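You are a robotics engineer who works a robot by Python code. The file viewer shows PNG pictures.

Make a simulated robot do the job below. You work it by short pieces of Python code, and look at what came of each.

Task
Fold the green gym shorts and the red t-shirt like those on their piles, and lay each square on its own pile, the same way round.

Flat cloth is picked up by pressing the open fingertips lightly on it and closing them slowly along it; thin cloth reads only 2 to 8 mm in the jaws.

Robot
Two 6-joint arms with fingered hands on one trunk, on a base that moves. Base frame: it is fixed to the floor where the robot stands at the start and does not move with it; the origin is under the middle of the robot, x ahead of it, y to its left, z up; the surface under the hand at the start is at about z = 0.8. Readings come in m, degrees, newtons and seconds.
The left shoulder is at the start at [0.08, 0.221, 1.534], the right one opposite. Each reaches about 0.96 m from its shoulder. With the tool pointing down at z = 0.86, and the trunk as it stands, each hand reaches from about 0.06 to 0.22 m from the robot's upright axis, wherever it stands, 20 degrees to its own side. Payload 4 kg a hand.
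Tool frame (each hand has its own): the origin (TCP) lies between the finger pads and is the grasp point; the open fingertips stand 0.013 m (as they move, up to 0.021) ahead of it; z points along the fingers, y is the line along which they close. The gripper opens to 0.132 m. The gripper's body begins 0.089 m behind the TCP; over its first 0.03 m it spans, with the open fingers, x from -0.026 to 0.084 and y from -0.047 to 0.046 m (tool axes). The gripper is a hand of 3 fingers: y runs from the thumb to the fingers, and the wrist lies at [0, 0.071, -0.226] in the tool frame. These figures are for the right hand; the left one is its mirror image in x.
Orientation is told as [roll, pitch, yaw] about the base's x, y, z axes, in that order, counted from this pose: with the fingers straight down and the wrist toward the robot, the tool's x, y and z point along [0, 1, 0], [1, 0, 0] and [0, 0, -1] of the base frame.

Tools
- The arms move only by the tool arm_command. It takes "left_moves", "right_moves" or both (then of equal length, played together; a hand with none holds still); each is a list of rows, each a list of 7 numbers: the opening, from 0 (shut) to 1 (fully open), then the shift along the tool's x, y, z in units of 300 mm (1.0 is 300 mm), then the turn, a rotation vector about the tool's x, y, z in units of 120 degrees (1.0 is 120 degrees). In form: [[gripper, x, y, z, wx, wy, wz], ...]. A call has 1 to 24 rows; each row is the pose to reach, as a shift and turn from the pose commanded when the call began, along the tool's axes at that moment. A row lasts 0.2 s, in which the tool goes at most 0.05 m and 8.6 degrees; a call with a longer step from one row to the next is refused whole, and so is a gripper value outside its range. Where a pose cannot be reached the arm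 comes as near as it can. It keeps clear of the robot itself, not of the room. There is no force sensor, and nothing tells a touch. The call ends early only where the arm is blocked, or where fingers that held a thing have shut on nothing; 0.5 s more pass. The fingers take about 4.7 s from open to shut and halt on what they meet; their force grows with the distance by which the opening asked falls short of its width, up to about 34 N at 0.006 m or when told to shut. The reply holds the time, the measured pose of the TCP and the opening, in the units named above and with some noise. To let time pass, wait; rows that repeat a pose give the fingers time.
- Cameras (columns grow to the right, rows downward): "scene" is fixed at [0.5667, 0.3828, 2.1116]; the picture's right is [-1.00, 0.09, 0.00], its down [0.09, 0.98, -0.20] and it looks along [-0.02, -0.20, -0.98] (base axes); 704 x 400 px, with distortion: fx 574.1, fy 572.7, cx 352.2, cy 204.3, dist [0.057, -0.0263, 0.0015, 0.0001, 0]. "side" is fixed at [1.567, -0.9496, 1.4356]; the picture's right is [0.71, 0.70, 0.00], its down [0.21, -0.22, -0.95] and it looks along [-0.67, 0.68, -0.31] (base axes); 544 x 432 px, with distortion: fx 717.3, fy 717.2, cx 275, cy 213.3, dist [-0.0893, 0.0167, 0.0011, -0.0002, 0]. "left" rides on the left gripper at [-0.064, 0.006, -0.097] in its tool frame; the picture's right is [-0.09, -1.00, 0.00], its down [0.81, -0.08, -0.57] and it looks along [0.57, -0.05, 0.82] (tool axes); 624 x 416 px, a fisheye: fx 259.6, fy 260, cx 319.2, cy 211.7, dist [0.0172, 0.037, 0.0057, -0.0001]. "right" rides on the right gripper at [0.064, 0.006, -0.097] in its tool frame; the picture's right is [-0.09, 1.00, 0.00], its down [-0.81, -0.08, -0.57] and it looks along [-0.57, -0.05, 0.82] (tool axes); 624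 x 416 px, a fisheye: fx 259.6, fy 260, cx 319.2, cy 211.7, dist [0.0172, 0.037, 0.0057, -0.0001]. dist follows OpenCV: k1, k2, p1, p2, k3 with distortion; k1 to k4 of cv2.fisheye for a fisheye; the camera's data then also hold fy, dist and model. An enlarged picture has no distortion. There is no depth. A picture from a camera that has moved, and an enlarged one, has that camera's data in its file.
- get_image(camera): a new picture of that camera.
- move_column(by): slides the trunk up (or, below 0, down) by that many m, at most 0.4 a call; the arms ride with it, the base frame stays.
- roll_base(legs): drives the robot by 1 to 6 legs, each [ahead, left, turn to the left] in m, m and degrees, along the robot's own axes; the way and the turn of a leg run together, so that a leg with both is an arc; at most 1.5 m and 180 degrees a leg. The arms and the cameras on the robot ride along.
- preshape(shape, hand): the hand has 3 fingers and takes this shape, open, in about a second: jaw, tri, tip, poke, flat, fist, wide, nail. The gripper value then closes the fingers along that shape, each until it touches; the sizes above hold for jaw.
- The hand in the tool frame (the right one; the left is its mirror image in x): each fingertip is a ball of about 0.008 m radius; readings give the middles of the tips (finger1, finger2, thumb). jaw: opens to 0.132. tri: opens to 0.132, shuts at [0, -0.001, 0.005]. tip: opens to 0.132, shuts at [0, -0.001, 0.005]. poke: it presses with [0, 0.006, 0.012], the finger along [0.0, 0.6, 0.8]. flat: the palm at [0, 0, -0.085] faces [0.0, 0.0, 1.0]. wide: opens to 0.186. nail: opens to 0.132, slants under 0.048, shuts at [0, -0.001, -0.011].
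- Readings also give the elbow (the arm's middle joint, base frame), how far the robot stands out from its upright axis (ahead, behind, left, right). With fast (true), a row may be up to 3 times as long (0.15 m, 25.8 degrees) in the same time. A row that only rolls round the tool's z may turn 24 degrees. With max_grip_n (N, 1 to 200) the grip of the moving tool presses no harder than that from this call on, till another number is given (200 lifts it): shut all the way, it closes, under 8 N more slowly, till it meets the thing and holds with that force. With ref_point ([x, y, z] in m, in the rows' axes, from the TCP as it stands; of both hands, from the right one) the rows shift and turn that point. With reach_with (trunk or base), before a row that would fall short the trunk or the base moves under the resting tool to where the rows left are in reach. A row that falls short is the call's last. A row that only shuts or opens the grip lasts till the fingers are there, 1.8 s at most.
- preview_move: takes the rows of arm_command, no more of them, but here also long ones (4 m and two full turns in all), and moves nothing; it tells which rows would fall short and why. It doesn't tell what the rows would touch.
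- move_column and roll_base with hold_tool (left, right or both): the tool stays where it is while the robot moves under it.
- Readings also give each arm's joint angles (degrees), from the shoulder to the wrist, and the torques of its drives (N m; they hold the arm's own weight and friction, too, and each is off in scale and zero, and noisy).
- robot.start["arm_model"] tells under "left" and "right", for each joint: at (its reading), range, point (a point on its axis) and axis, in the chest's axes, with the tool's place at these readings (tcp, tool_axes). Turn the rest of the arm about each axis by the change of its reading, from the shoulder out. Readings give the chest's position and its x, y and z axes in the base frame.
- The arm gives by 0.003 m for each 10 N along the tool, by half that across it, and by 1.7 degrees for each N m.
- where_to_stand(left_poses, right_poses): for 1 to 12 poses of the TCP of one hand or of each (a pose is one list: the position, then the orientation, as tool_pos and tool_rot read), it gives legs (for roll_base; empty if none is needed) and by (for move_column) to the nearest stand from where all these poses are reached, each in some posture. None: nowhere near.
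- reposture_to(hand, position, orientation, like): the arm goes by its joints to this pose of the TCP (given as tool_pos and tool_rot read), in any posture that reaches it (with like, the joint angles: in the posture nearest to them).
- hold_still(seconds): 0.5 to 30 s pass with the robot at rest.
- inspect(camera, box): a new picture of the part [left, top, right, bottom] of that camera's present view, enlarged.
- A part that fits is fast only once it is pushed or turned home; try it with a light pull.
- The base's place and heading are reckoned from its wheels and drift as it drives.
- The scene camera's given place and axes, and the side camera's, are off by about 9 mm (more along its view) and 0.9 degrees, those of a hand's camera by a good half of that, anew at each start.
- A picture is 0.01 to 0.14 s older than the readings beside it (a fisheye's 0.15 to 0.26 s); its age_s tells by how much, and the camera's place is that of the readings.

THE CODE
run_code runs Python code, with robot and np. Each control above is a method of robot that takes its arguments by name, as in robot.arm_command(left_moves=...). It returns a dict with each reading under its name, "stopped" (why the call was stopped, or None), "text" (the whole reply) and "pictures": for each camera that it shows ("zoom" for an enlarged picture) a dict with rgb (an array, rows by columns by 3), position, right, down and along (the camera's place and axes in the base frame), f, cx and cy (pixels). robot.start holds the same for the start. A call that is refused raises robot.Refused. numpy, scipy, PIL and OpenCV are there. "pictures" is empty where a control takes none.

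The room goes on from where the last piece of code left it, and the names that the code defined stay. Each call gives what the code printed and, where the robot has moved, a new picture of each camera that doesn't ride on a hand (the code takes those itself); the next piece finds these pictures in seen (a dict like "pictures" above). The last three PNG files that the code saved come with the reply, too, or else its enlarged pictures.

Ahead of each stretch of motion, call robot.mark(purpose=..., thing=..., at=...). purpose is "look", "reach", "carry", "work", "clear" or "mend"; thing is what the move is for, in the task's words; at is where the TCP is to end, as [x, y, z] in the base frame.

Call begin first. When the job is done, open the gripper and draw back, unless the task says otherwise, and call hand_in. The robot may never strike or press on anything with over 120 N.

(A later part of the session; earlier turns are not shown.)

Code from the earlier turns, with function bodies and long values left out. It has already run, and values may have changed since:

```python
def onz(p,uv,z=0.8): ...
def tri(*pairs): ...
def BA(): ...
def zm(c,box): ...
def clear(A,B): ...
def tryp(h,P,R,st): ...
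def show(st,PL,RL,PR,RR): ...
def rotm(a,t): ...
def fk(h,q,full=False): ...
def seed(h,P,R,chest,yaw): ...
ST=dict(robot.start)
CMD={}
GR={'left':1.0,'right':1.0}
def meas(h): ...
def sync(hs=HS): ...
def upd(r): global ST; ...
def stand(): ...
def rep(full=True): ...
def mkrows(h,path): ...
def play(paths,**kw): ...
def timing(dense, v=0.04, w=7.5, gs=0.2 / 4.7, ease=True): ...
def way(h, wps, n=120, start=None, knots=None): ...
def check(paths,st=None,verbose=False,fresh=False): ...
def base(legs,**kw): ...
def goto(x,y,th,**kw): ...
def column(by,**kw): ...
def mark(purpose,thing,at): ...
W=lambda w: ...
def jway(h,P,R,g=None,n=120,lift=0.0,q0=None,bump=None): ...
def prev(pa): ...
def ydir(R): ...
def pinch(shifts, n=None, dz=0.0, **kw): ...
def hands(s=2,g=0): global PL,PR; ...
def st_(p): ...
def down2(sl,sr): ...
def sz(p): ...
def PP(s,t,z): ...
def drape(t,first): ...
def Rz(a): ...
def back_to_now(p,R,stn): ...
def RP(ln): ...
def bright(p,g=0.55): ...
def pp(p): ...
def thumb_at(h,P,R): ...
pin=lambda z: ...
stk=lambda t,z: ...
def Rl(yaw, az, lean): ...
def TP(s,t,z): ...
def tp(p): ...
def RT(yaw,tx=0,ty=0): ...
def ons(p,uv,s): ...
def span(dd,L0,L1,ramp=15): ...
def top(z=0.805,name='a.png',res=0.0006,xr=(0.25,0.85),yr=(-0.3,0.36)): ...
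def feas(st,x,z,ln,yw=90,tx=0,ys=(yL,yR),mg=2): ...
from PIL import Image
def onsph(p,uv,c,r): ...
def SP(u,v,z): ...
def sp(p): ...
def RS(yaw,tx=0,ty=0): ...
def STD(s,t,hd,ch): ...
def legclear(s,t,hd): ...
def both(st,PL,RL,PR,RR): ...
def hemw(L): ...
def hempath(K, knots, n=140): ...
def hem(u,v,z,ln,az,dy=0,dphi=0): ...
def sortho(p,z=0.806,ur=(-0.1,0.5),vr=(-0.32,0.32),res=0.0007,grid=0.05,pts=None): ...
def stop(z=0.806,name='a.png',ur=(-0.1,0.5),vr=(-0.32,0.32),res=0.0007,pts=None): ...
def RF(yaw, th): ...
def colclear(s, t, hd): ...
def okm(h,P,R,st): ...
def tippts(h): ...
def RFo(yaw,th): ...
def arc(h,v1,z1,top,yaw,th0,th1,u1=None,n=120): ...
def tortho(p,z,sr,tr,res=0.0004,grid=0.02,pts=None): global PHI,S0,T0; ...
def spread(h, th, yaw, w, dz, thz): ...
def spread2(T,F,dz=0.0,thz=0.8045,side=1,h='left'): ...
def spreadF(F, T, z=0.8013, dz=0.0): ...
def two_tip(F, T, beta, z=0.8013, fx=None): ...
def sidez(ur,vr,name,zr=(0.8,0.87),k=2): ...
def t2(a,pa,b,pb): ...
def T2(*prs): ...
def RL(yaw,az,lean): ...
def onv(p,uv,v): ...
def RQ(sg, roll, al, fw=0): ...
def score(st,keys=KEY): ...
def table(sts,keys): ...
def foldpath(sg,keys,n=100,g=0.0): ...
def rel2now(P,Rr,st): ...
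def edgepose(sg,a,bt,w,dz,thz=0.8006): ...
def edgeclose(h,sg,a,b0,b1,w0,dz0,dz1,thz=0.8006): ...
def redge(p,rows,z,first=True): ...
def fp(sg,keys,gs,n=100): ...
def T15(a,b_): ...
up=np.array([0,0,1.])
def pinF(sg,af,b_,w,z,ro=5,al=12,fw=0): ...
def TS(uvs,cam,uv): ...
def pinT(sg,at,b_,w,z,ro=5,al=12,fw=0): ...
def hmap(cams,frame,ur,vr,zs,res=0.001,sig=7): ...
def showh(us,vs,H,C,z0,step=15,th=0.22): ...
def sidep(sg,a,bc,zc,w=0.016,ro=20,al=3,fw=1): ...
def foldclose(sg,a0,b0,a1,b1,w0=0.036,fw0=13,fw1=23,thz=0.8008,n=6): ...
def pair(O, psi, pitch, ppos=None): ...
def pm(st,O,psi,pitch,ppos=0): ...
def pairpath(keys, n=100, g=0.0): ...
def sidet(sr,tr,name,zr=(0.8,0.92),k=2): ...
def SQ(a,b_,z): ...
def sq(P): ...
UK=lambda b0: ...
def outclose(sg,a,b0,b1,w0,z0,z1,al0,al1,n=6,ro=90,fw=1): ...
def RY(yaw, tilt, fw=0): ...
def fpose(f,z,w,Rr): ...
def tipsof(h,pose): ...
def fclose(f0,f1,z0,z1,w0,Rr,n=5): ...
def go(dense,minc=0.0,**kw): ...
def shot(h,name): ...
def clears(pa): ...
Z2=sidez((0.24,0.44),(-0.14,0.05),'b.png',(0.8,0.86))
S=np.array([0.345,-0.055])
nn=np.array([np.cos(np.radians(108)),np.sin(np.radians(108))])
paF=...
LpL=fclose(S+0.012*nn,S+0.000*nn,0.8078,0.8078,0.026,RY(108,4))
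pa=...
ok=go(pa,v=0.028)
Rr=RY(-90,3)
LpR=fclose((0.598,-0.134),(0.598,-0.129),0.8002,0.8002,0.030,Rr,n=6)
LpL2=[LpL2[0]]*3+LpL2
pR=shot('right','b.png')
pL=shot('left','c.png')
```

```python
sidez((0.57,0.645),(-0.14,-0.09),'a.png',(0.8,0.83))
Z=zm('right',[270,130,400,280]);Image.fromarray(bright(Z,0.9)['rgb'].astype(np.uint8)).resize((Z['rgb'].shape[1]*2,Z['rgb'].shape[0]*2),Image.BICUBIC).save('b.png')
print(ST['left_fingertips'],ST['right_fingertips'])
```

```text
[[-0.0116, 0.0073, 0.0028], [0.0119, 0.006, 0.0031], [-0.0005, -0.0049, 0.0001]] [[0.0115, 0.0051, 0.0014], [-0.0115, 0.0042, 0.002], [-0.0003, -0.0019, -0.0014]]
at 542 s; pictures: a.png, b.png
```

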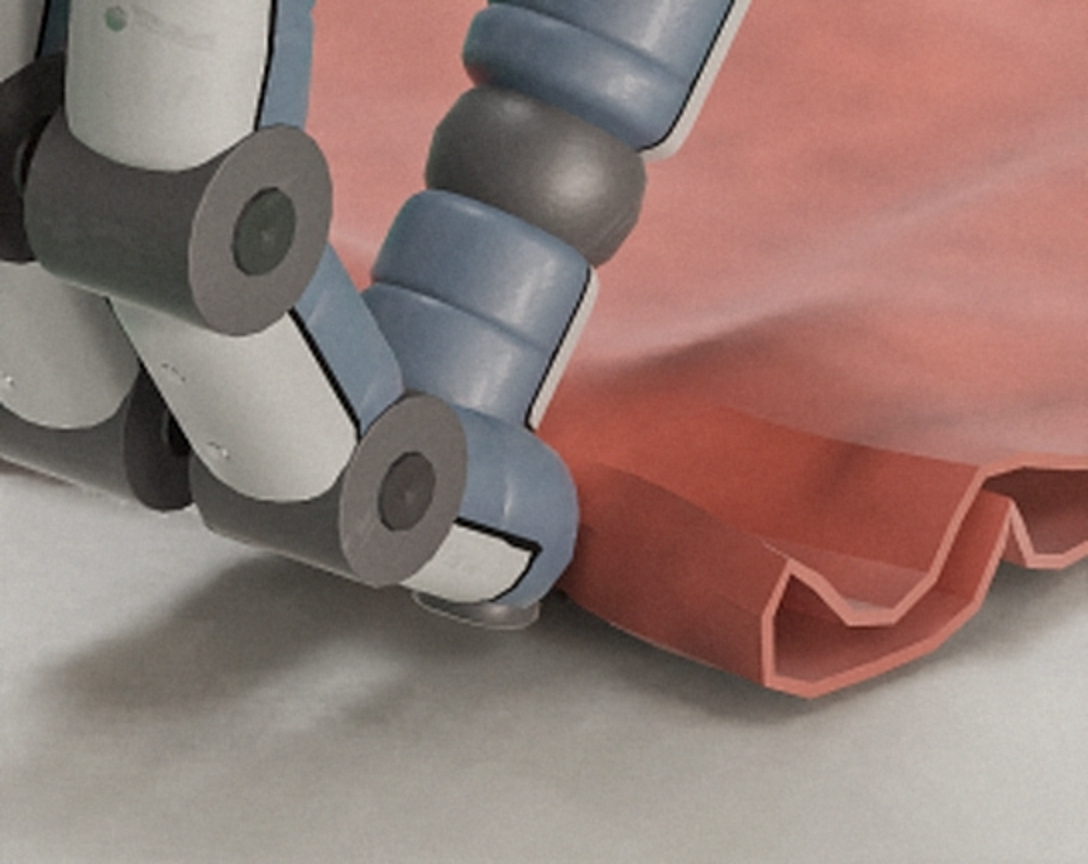

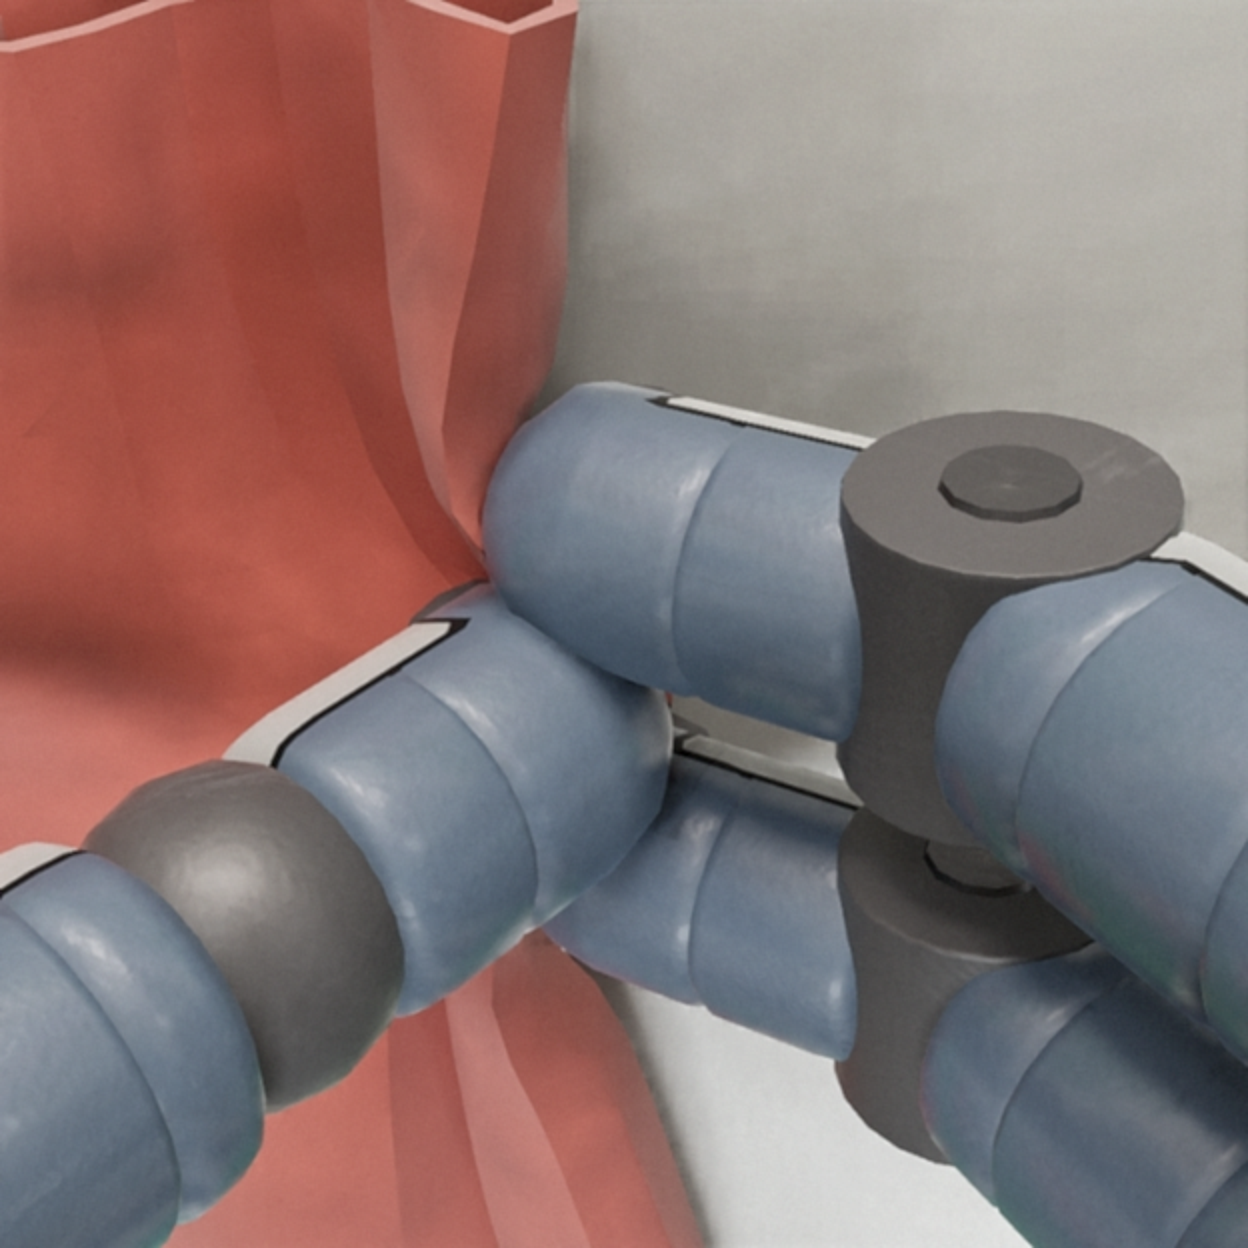

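```python
mark('work','red t-shirt',SQ(0.6,0.006,0.83))
pa={'left':way('left',[(SQ(0.346,-0.067,0.842),RY(109,6),0)]),'right':way('right',[(SQ(0.598,-0.113,0.832),RY(-90,2,2),0)])}
print(go(pa,v=0.009));rep()
sidez((0.54,0.645),(-0.15,-0.06),'a.png',(0.8,0.85));pR=shot('right','b.png');pL=shot('left','c.png')
```

```text
rows 4 clear 0.114 min elbow/wrist z 1.040 {'left': 'err 0.0001 margin 34 jump 2 minz 0.826', 'right': 'err 0.0001 margin 39 jump 4 minz 0.818'}
True
left [ 0.3498 -0.012   0.8419] [0.1, 5.9, 115.3] open 0.0076 err mm [ 0.1  0.5 -0.1] 0.3deg q [-41  -9  95  29 -48 138]
right [ 0.6049 -0.03    0.8324] [1.9, 2.3, -83.5] open 0.0066 err mm [-0.3 -0.3  0.4] 0.3deg q [ -2  24  52  44 -77  81]
t 543.0 base [-0.009, 0.025, 6.2] chest [-0.0021, 0.0247, 1.4994]
at 544 s; pictures: scene, side, a.png, b.png, c.png
```

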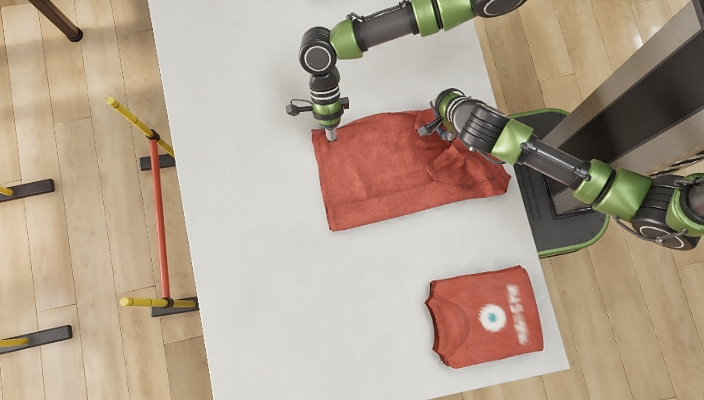

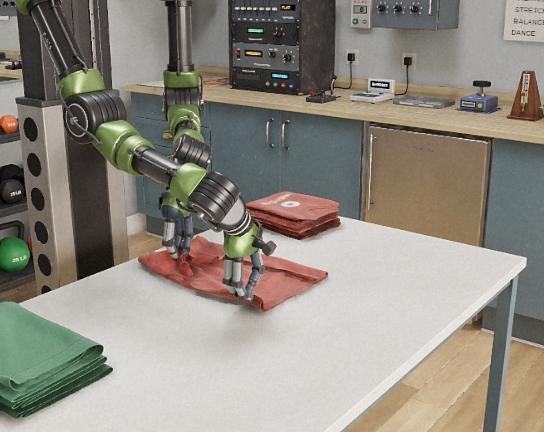

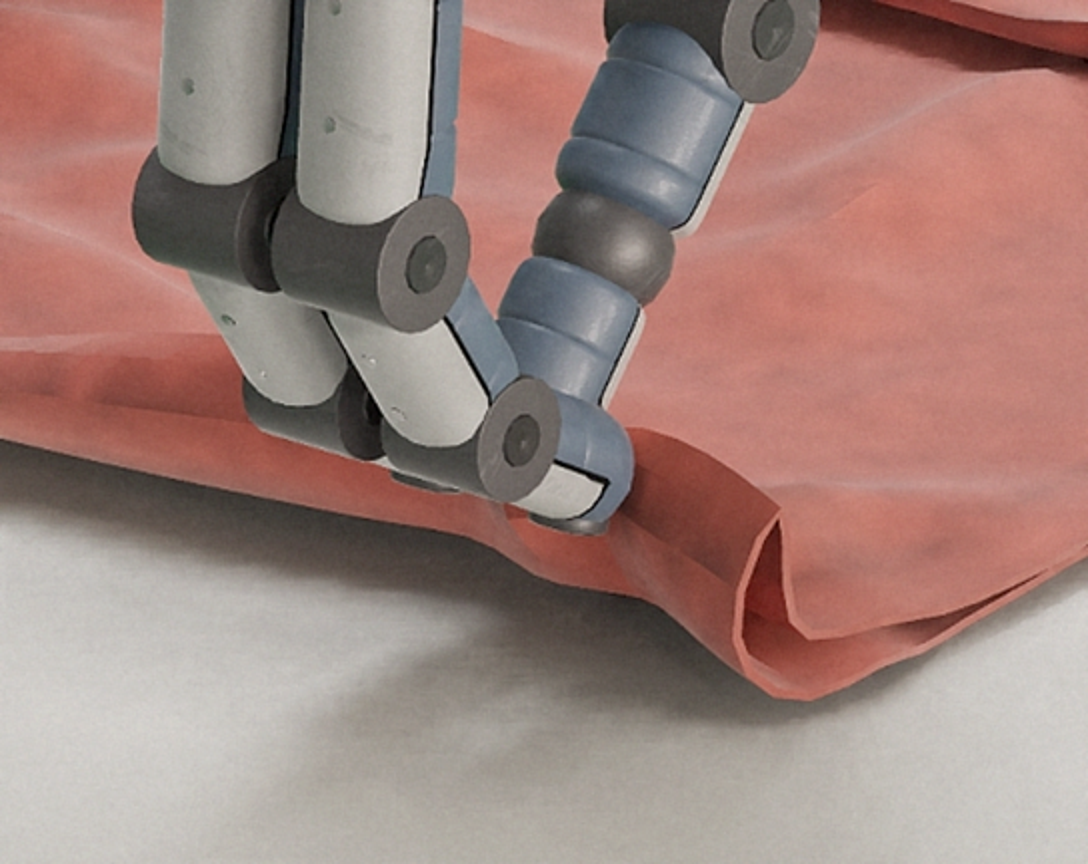

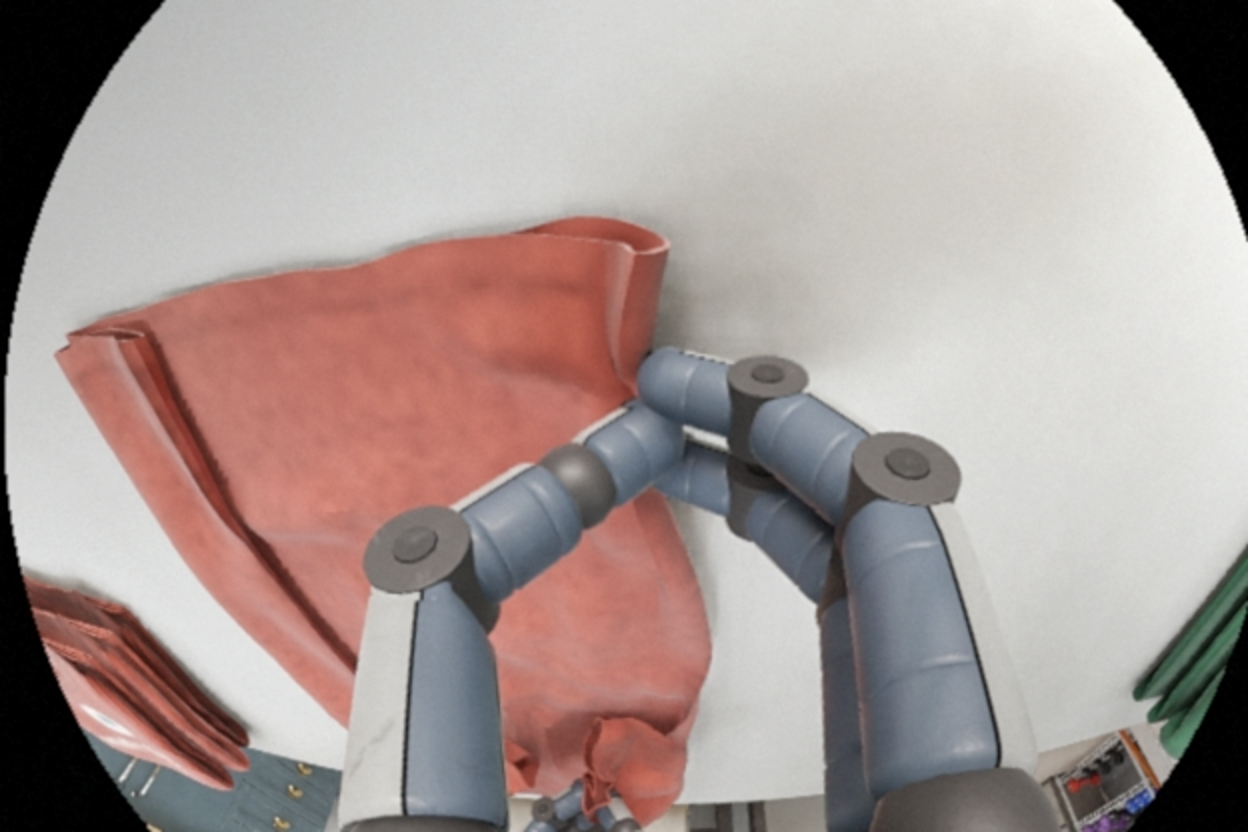

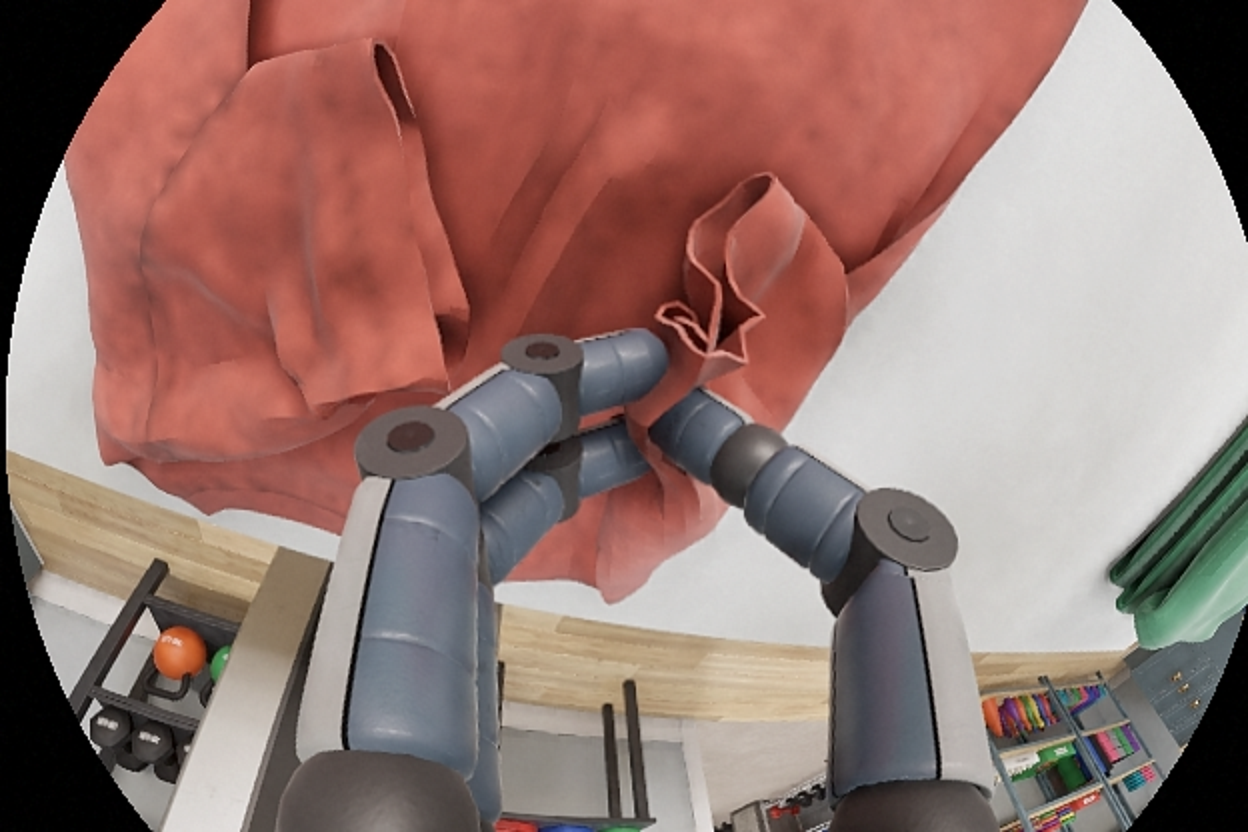

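```python
paF={'left':way('left',[(SQ(0.340,-0.062,0.878),RY(112,8),0),(SQ(0.333,-0.035,0.902),RY(118,12),0),(SQ(0.326,0.012,0.892),RY(124,17),0),(SQ(0.321,0.042,0.862),RY(128,22),0)]),
     'right':way('right',[(SQ(0.599,-0.092,0.862),RY(-90,-2,5),0),(SQ(0.60,-0.05,0.876),RY(-90,-10,9),0),(SQ(0.60,-0.008,0.861),RY(-90,-18,13),0),(SQ(0.60,0.012,0.840),RY(-90,-22,15),0)])}
print(go(paF,v=0.016));rep()
pR=shot('right','b.png');pL=shot('left','c.png');Z=stop(0.812,'a.png',(0.12,0.72),(-0.3,0.3),0.0007)
```

```text
rows 13 clear 0.067 min elbow/wrist z 1.045 {'left': 'err 0.0001 margin 25 jump 7 minz 0.850', 'right': 'err 0.0001 margin 38 jump 5 minz 0.839'}
True
left [0.3121 0.0921 0.8623] [-0.1, 21.8, 134.5] open 0.0076 err mm [-0.4 -0.9  0.3] 0.2deg q [-26 -31 108  53 -28 117]
right [0.5927 0.0939 0.8406] [16.2, -21.0, -89.5] open 0.0066 err mm [-0.4 -0.8  0.6] 0.2deg q [-28  25  54  11 -57 111]
t 552.1 base [-0.009, 0.025, 6.2] chest [-0.003, 0.0259, 1.4994]
at 552 s; pictures: scene, side, b.png, c.png, a.png
```

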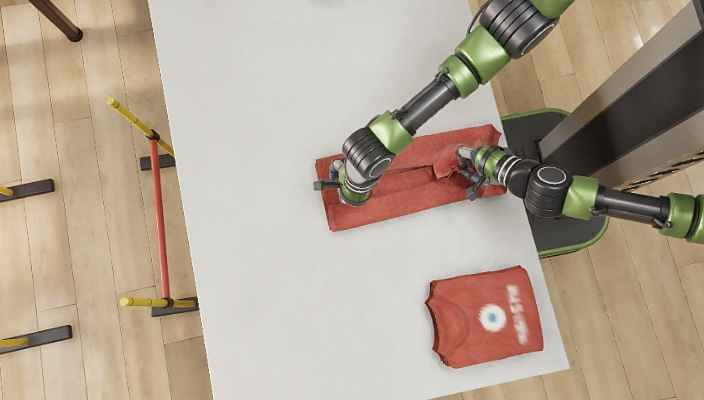

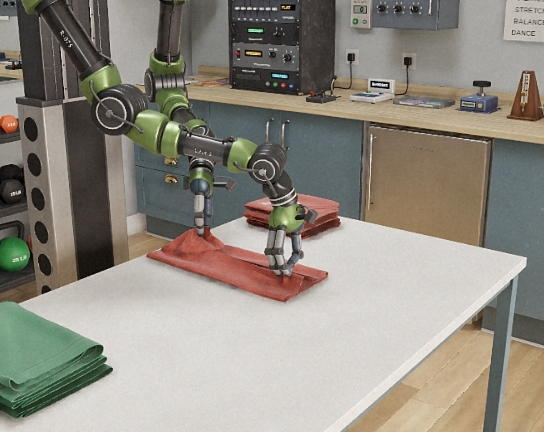

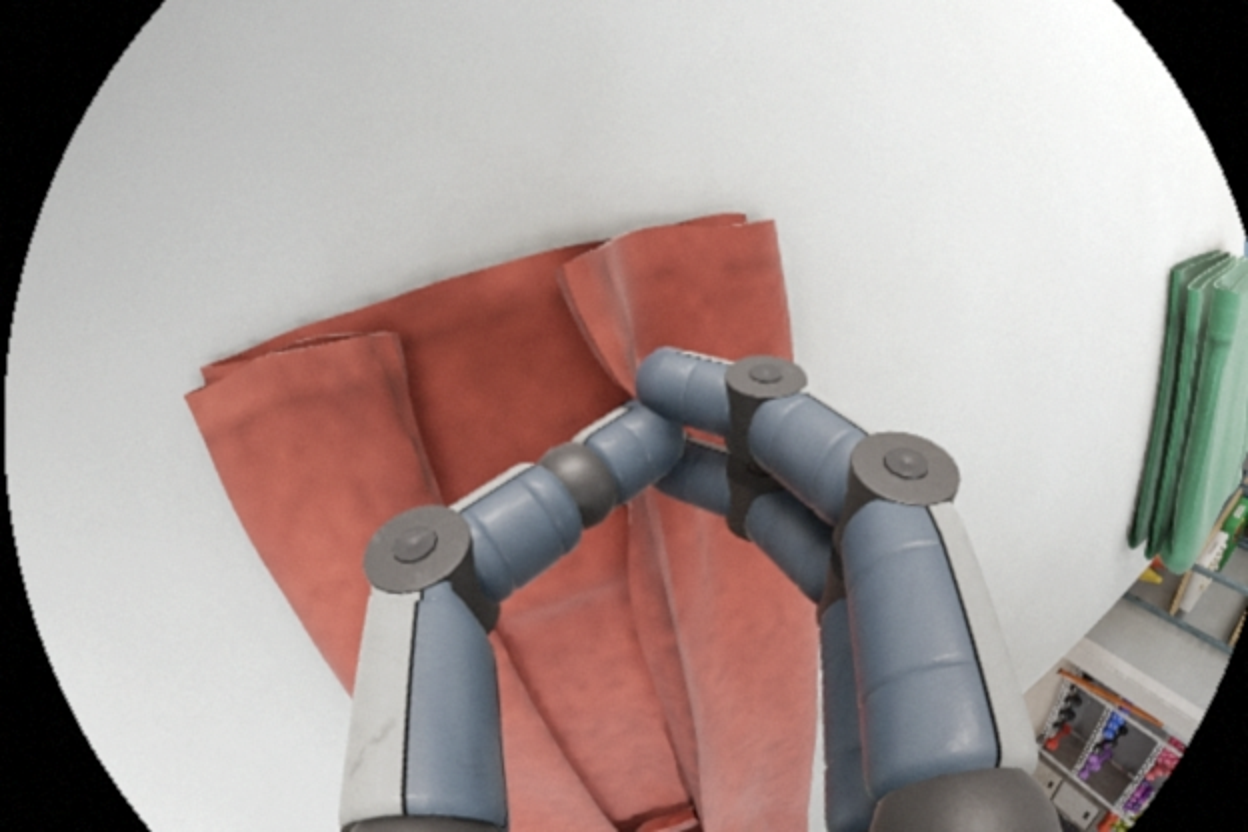

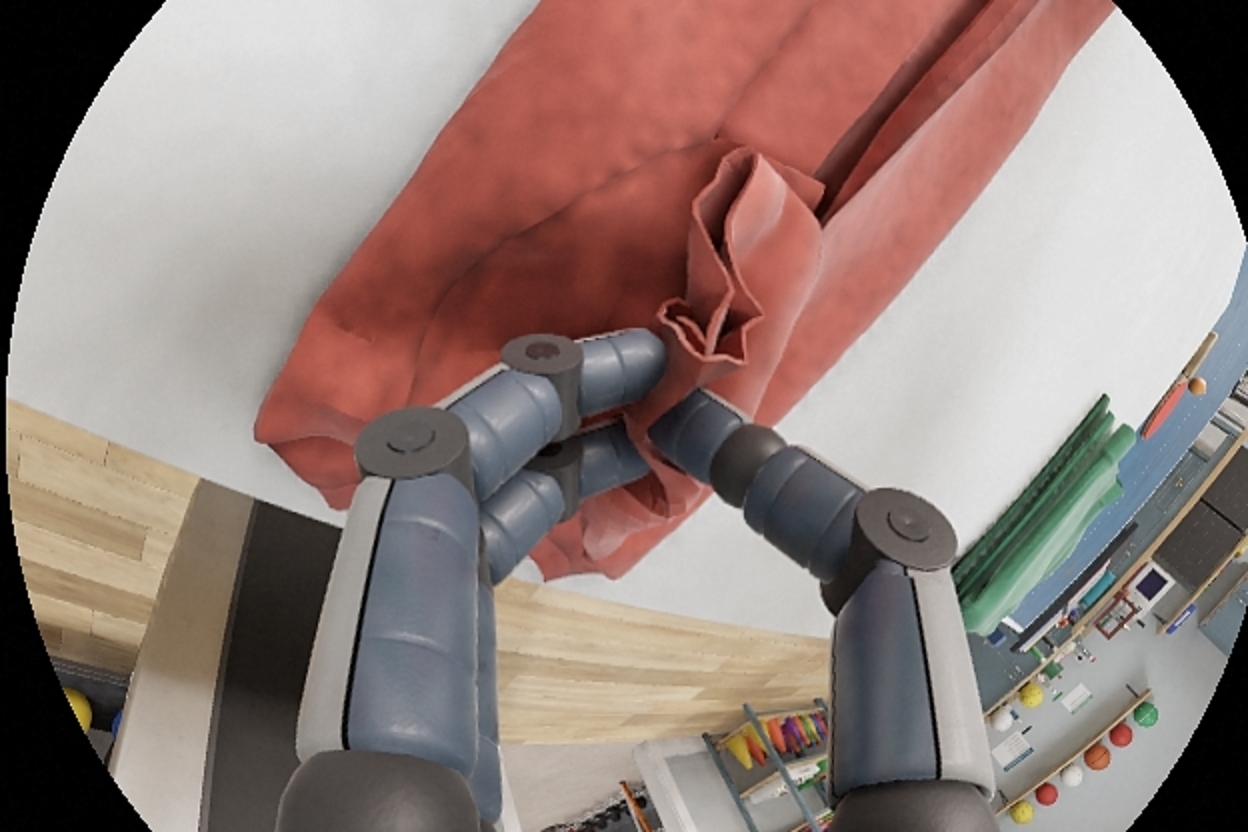

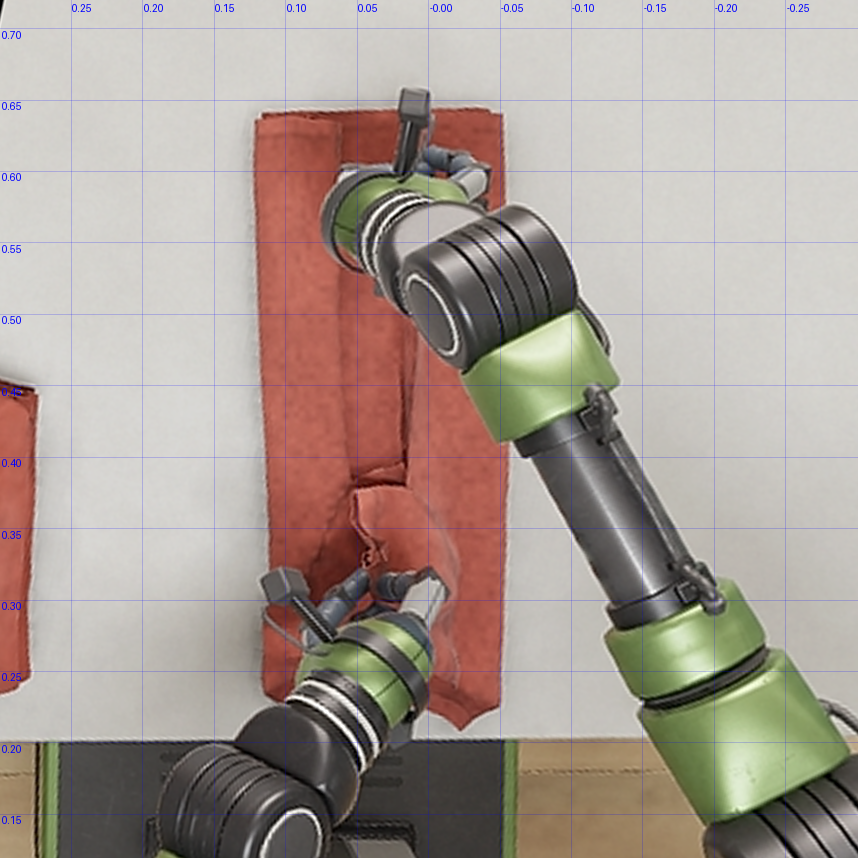

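```python
pa={'left':way('left',[(SQ(0.320,0.047,0.842),RY(129,24),0),(SQ(0.320,0.048,0.840),None,W(0.026)),(SQ(0.316,0.052,0.872),RY(120,14),W(0.03))],knots=[0,1,2,3]),
    'right':way('right',[(SQ(0.60,0.019,0.827),RY(-90,-22,15),0),(SQ(0.60,0.020,0.828),None,W(0.022)),(SQ(0.592,0.024,0.862),RY(-90,-8,8),W(0.026))],knots=[0,1,2,3])}
mark('clear','red t-shirt',SQ(0.592,0.024,0.862))
print(go(pa,v=0.011));rep()
pL=shot('left','c.png');Z=stop(0.812,'a.png',(0.12,0.72),(-0.3,0.3),0.0007);sidez((0.2,0.65),(-0.06,0.12),'b.png',(0.8,0.86))
```

```text
rows 12 clear 0.110 min elbow/wrist z 1.017 {'left': 'err 0.0002 margin 36 jump 8 minz 0.840', 'right': 'err 0.0001 margin 43 jump 6 minz 0.827'}
True
left [0.3062 0.1017 0.8722] [0.2, 14.2, 126.6] open 0.0288 err mm [-0.2 -0.6  0.2] 0.3deg q [-22 -29 112  44 -45 121]
right [0.5833 0.105  0.8626] [8.4, -7.9, -84.7] open 0.0244 err mm [-0.5 -0.8  0.6] 0.3deg q [-22  23  61  29 -66 102]
t 555.9 base [-0.009, 0.0251, 6.2] chest [-0.0031, 0.0258, 1.4994]
at 556 s; pictures: scene, side, c.png, a.png, b.png
```

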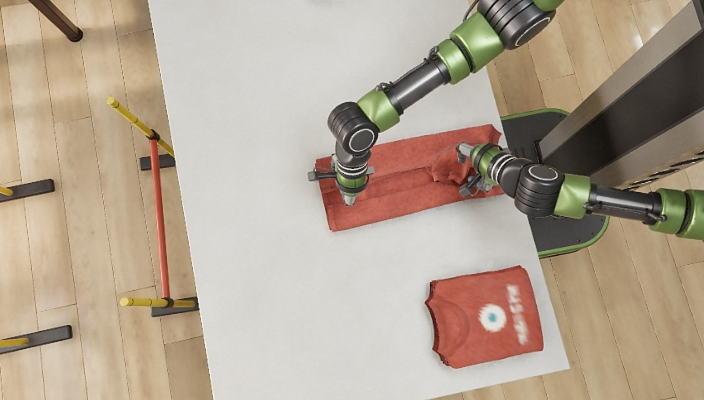

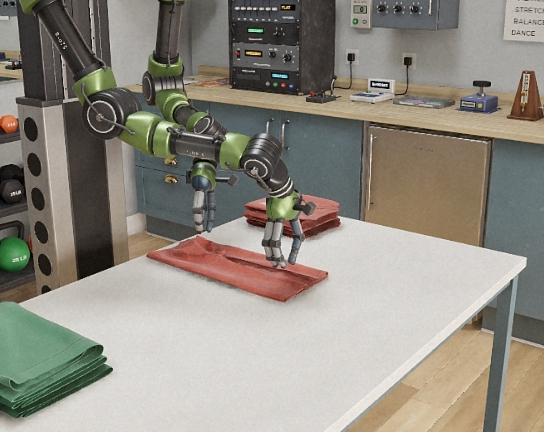

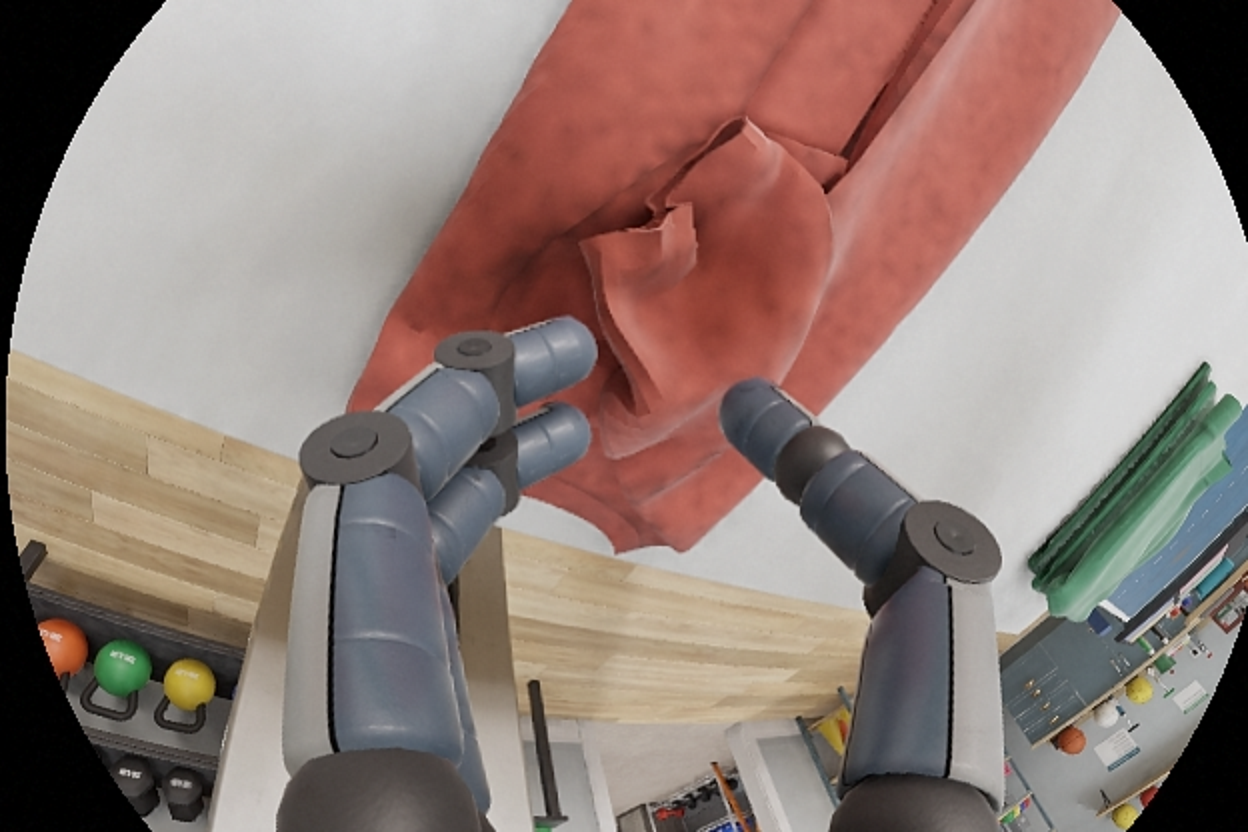

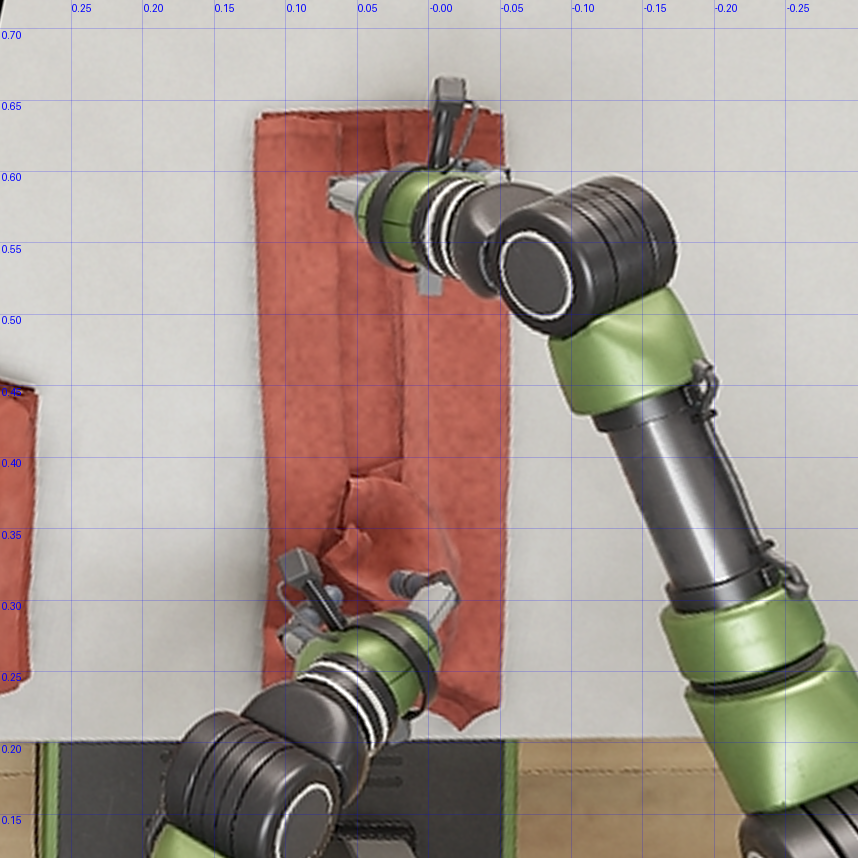

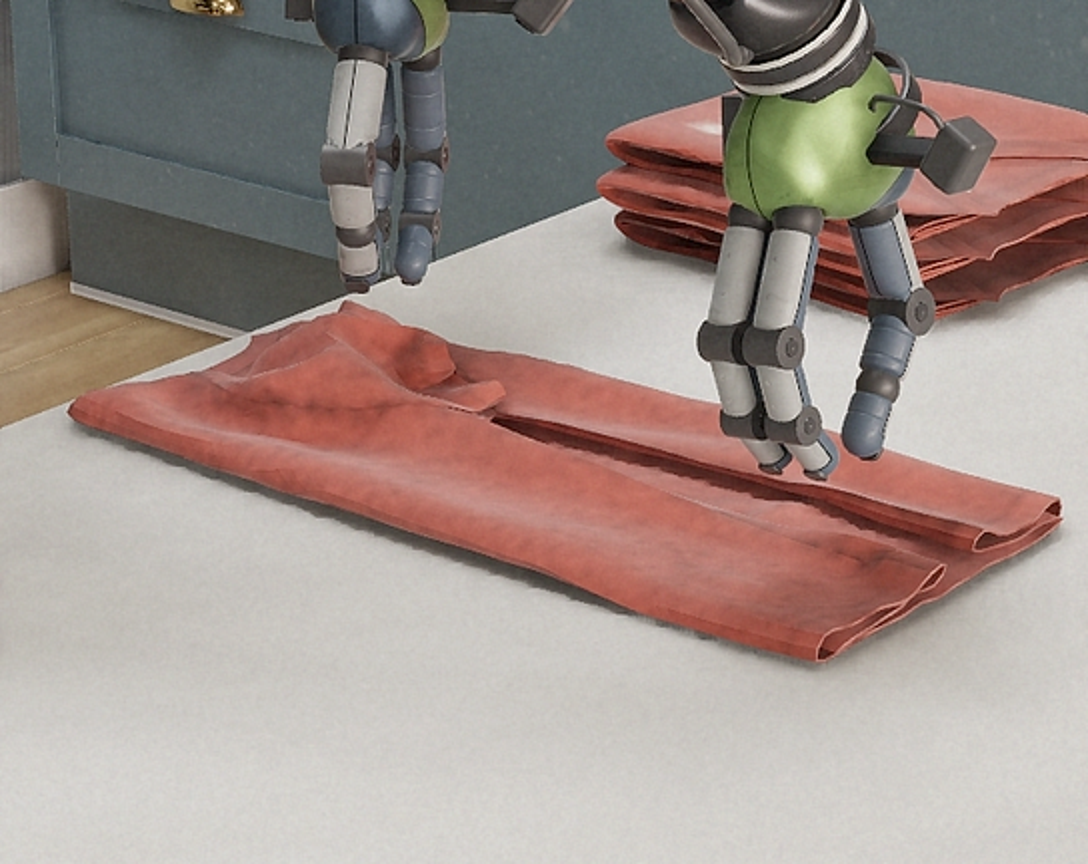

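```python
import linecache,re
ks=sorted([k for k in linecache.cache if re.fullmatch(r'code\d+',k)],key=lambda k:int(k[4:]))
print(ks[0],ks[-1],len(ks))
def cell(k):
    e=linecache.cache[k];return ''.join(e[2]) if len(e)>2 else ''
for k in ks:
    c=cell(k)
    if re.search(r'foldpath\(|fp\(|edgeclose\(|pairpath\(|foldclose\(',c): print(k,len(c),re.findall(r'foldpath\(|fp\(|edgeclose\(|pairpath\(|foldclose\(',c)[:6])
```

```text
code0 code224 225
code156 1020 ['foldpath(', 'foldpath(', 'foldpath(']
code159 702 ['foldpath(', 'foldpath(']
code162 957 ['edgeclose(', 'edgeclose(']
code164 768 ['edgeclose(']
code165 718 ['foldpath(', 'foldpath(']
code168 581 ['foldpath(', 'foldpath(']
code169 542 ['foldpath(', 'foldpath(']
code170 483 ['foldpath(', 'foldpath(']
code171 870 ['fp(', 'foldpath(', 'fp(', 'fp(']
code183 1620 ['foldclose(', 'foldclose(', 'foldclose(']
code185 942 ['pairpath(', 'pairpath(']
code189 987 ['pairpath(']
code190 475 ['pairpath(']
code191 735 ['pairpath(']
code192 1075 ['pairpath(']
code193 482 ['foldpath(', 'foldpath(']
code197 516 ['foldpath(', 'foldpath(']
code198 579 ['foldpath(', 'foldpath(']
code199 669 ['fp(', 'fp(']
at 556 s; pictures: none, as the robot has not moved
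```

```python
A0=0.208;C0=0.034
KL=[(0.058,0.068,0.822,-90,30,0),(0.07,0.07,0.868,-80,30,6),(0.125,0.072,0.92,-45,27,14),(0.22,0.074,0.95,3,22,22),(0.31,0.076,0.935,48,20,20),(0.36,0.078,0.905,75,20,14),(0.385,0.08,0.882,100,22,6),(0.401,0.08,0.848,108,24,0)]
KR=[(a,-b,z,ro,al,fw) for a,b,z,ro,al,fw in KL];KR[0]=(0.058,-0.068,0.82,-90,20,0);KR[1]=(0.07,-0.07,0.868,-80,24,6)
def kp(sg,k): return SQ(A0+k[0],C0+k[1],k[2]),RQ(sg,*k[3:])
for s_ in (0.0,-0.05,-0.1):
  for ch in (1.58,1.54,1.5,1.46,1.42,1.38):
    st=STD(s_,0.04 if s_ else 0.025,0,ch);o=[]
    for kl,kr in zip(KL,KR):
        l,Ll=okm('left',*kp(1,kl),st);r,Lr=okm('right',*kp(-1,kr),st);o.append('%3d %3d %.2f'%(l,r,clear(Ll,Lr)))
    print(s_,ch,' | '.join(o))
```

```text
0.0 1.58  42  31 0.07 |  35  27 0.07 |  15  15 0.07 |   7  10 0.08 |  17  21 0.08 |  30  35 0.09 |  15  16 0.09 |  -1  -1 0.10
0.0 1.54  36  24 0.07 |  29  20 0.07 |   9   8 0.07 |   0   3 0.08 |  12  16 0.08 |  25  30 0.09 |  34  34 0.09 |  -1  -1 0.09
0.0 1.5  30  18 0.07 |  23  14 0.07 |   2   2 0.07 |  -1  -1 0.07 |   7  12 0.08 |  21  26 0.09 |  35  40 0.09 |  25  25 0.09
0.0 1.46  24  11 0.07 |  16   8 0.07 |  -1  -1 0.06 |  -1  -1 0.06 |   3   8 0.08 |  18  23 0.09 |  31  36 0.09 |  38  39 0.09
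0.0 1.42  17   5 0.07 |  10   1 0.07 |  -1  -1 0.04 |  -1  -1 0.06 |  -1   3 0.08 |  14  19 0.09 |  28  33 0.09 |  34  39 0.09
0.0 1.38  11  -1 0.06 |   3  -1 0.06 |  -1  -1 0.02 |  -1  -1 0.05 |  -1   0 0.08 |  11  16 0.09 |  25  30 0.09 |  31  35 0.09
-0.05 1.58  41  32 0.07 |  33  28 0.07 |  14  14 0.07 |   8   9 0.08 |  20  22 0.08 |  16  16 0.09 |  -1  -1 0.10 |  -1  -1 0.11
-0.05 1.54  34  26 0.07 |  27  21 0.07 |   7   7 0.07 |   1   2 0.08 |  15  16 0.08 |  30  31 0.09 |   5   5 0.09 |  -1  -1 0.10
-0.05 1.5  28  19 0.07 |  20  15 0.07 |   1   1 0.07 |  -1  -1 0.07 |  10  12 0.08 |  25  27 0.09 |  28  29 0.09 |  -1  -1 0.09
-0.05 1.46  21  13 0.07 |  14   8 0.07 |  -1  -1 0.06 |  -1  -1 0.06 |   6   7 0.08 |  21  23 0.09 |  35  37 0.09 |  16  16 0.09
-0.05 1.42  15   7 0.07 |   7   2 0.07 |  -1  -1 0.04 |  -1  -1 0.06 |   2   3 0.08 |  18  19 0.09 |  32  34 0.09 |  32  32 0.09
-0.05 1.38   8   0 0.07 |   0  -1 0.06 |  -1  -1 0.03 |  -1  -1 0.05 |  -1   0 0.08 |  14  16 0.09 |  29  30 0.09 |  35  37 0.09
-0.1 1.58  41  34 0.07 |  33  28 0.07 |  14  14 0.07 |   9  10 0.08 |  24  25 0.08 |  -1  -1 0.09 |  -1  -1 0.11 |  -1  -1 0.11
-0.1 1.54  34  27 0.07 |  26  21 0.07 |   7   7 0.07 |   3   4 0.08 |  18  19 0.08 |  -2  -2 0.09 |  -1  -1 0.10 |  -1  -1 0.11
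-0.1 1.5  27  20 0.07 |  19  15 0.07 |   1   1 0.07 |  -1  -1 0.08 |  13  14 0.08 |  26  26 0.09 |  -1  -1 0.09 |  -1  -1 0.10
-0.1 1.46  21  14 0.07 |  13   8 0.07 |  -1  -1 0.06 |  -1  -1 0.07 |   8  10 0.08 |  24  26 0.09 |  17  17 0.09 |  -1  -1 0.10
-0.1 1.42  14   7 0.07 |   6   2 0.07 |  -1  -1 0.05 |  -1  -1 0.06 |   4   5 0.08 |  20  22 0.09 |  31  32 0.09 |  -1  -1 0.09
-0.1 1.38   7   1 0.07 |   0  -1 0.07 |  -1  -1 0.03 |  -1  -1 0.06 |   0   1 0.08 |  17  18 0.09 |  32  33 0.09 |  18  19 0.09
at 556 s; pictures: none, as the robot has not moved
```

```python
mark('work','red t-shirt',SQ(0.32,0.03,0.823))
P1=fpose((0.325,0.056),0.8095,0.032,RY(75,0));P2=fpose((0.362,0.042),0.8085,0.07,RY(28,-1,3))
print(tipsof('left',P1),tipsof('left',P2))
pa={'left':way('left',[(P1[0]+up*0.036,P1[1],P1[2]),P1,(P1[0]+up*0.034,RY(66,0,3),W(0.04)),(P2[0]+up*0.032,RY(32,0,8),W(0.068)),P2],knots=[0,2,3,4,6,7]),
    'right':way('right',[(SQ(0.55,-0.03,0.885),RQ(-1,60,5,14),W(0.03)),(SQ(0.48,-0.11,0.895),RQ(-1,10,12,26),W(0.035)),(SQ(0.40,-0.15,0.89),RQ(-1,-40,16,22),W(0.035))],knots=[0,2,4.5,7])}
t=timing(pa,v=0.022);print(clears(t));check2(t,verbose=True)
```

```text
[array([0.313, 0.059, 0.818]), array([0.337, 0.053, 0.818]), array([0.312, 0.009, 0.819])] [array([0.356, 0.053, 0.817]), array([0.368, 0.031, 0.817]), array([0.285, 0.001, 0.812])]
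[np.float64(0.123), np.float64(0.12), np.float64(0.119), np.float64(0.119), np.float64(0.119), np.float64(0.114), np.float64(0.108), np.float64(0.102), np.float64(0.1), np.float64(0.099), np.float64(0.096), np.float64(0.093), np.float64(0.094), np.float64(0.095), np.float64(0.095), np.float64(0.095), np.float64(0.095), np.float64(0.096), np.float64(0.098), np.float64(0.1), np.float64(0.102), np.float64(0.103)]
0 left [0.307 0.1   0.872] [-22 -27 111  44 -49 119] 0.000
0 right [0.581 0.102 0.864] [-22  23  60  31 -68  99] 0.000
1 left [0.308 0.096 0.871] [-22 -25 110  44 -55 116] 0.000
1 right [0.577 0.093 0.869] [-20  21  64  33 -71  93] 0.000
2 left [0.309 0.092 0.87 ] [-23 -22 109  44 -61 112] 0.000
2 right [0.571 0.084 0.873] [-19  19  67  34 -75  88] 0.000
3 left [0.31  0.088 0.868] [-23 -20 108  43 -67 109] 0.000
3 right [0.566 0.075 0.877] [-17  18  70  36 -79  82] 0.000
4 left [0.311 0.086 0.865] [-24 -18 106  42 -72 105] 0.000
4 right [0.56  0.066 0.88 ] [-16  16  72  37 -83  77] 0.000
5 left [0.311 0.084 0.862] [-25 -15 104  41 -77 102] 0.000
5 right [0.554 0.057 0.883] [-14  15  74  39 -86  72] 0.000
6 left [0.311 0.084 0.859] [-26 -13 103  40 -82  98] 0.000
6 right [0.548 0.047 0.885] [-13  14  76  40 -90  66] 0.000
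7 left [0.311 0.084 0.847] [-26 -13 100  40 -81  97] 0.000
7 right [0.541 0.035 0.887] [-12  12  79  37 -94  60] 0.000
8 left [0.311 0.084 0.83 ] [-26 -13  97  40 -79  95] 0.000
8 right [0.533 0.023 0.889] [-11  10  82  35 -98  53] 0.000
9 left [0.311 0.084 0.823] [-26 -12  96  40 -78  94] 0.000
9 right [0.525 0.01  0.891] [ -10    8   85   32 -101   46] 0.000
10 left [0.311 0.084 0.834] [-27 -13  98  40 -80  93] 0.000
10 right [ 0.517 -0.003  0.892] [  -9    6   88   29 -104   39] 0.000
11 left [0.311 0.084 0.85 ] [-27 -13 101  39 -83  92] 0.000
11 right [ 0.508 -0.016  0.894] [  -8    4   91   26 -106   31] 0.000
12 left [0.311 0.084 0.857] [-27 -13 102  39 -86  90] 0.000
12 right [ 0.5   -0.027  0.895] [  -8    2   93   23 -107   23] 0.000
13 left [0.312 0.083 0.857] [-28 -12 102  38 -89  86] 0.000
13 right [ 0.491 -0.037  0.895] [  -7    0   96   19 -108   15] 0.000
14 left [0.313 0.08  0.856] [-28 -11 101  37 -92  81] 0.000
14 right [ 0.481 -0.046  0.895] [  -7   -2   98   15 -109    7] 0.000
15 left [0.315 0.077 0.855] [-29 -10 100  36 -94  77] 0.000
15 right [ 0.471 -0.055  0.895] [  -6   -4  100   11 -110    0] 0.000
16 left [0.317 0.075 0.854] [-30  -9  99  34 -97  72] 0.000
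16 right [ 0.46  -0.063  0.894] [  -6   -5  102    7 -111   -8] 0.000
17 left [0.317 0.073 0.852] [ -31   -9   98   33 -100   67] 0.000
17 right [ 0.449 -0.071  0.894] [  -7   -7  104    2 -110  -15] 0.000
18 left [0.318 0.073 0.848] [ -31   -8   96   32 -101   65] 0.000
18 right [ 0.438 -0.078  0.893] [  -7   -9  105   -2 -109  -22] 0.000
19 left [0.318 0.073 0.836] [ -31   -6   93   32 -102   63] 0.000
19 right [ 0.426 -0.083  0.892] [  -8  -11  107   -6 -108  -29] 0.000
20 left [0.318 0.073 0.825] [ -31   -5   90   32 -102   61] 0.000
20 right [ 0.417 -0.087  0.891] [  -8  -13  109   -9 -106  -34] 0.000
21 left [0.318 0.073 0.819] [ -31   -5   88   32 -101   60] 0.000
21 right [ 0.413 -0.089  0.89 ] [  -9  -14  109  -10 -105  -36] 0.000
rows 22 clear 0.093 min elbow/wrist z 1.049 {'left': 'err 0.0002 margin 13 jump 6 minz 0.819', 'right': 'err 0.0002 margin 4 jump 8 minz 0.864'}
at 556 s; pictures: none, as the robot has not moved
```

```python
P2=fpose((0.362,0.042),0.8092,0.07,RY(30,0,0.5))
print(tipsof('left',P2))
pa={'left':way('left',[(P1[0]+up*0.036,P1[1],P1[2]),P1,P1,(P1[0]+up*0.034,RY(66,0,3),W(0.04)),(P2[0]+up*0.032,RY(34,0,6),W(0.068)),P2,P2],knots=[0,2,3,3.4,4.4,6.4,7.4,7.6]),
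    'right':way('right',[(SQ(0.55,-0.03,0.885),RQ(-1,60,5,18),W(0.03)),(SQ(0.48,-0.11,0.895),RQ(-1,10,12,31),W(0.035)),(SQ(0.40,-0.15,0.89),RQ(-1,-40,16,25),W(0.035))],knots=[0,2,4.7,7.6])}
print(go(pa,v=0.02));rep()
Z=stop(0.812,'a.png',(0.12,0.72),(-0.3,0.3),0.0007);sidez((0.2,0.45),(-0.06,0.12),'b.png',(0.8,0.86));pR=shot('right','c.png')
```

```text
[array([0.356, 0.052, 0.818]), array([0.368, 0.032, 0.818]), array([ 0.287, -0.002,  0.818])]
rows 22 clear 0.088 min elbow/wrist z 1.048 {'left': 'err 0.0000 margin 12 jump 7 minz 0.822', 'right': 'err 0.0001 margin 9 jump 8 minz 0.864'}
True
left [0.3187 0.0711 0.8228] [-0.5, -0.6, 36.5] open 0.069 err mm [ 0.1 -0.9  0.4] 0.3deg q [ -30   -4   88   35 -103   62]
right [ 0.4124 -0.0897  0.8907] [-5.0, -29.0, 51.5] open 0.032 err mm [-0.3 -0.8  0.7] 0.3deg q [  -9  -16  111  -10 -102  -35]
t 561.5 base [-0.009, 0.025, 6.2] chest [-0.0036, 0.0245, 1.4994]
at 562 s; pictures: scene, side, a.png, b.png, c.png
```

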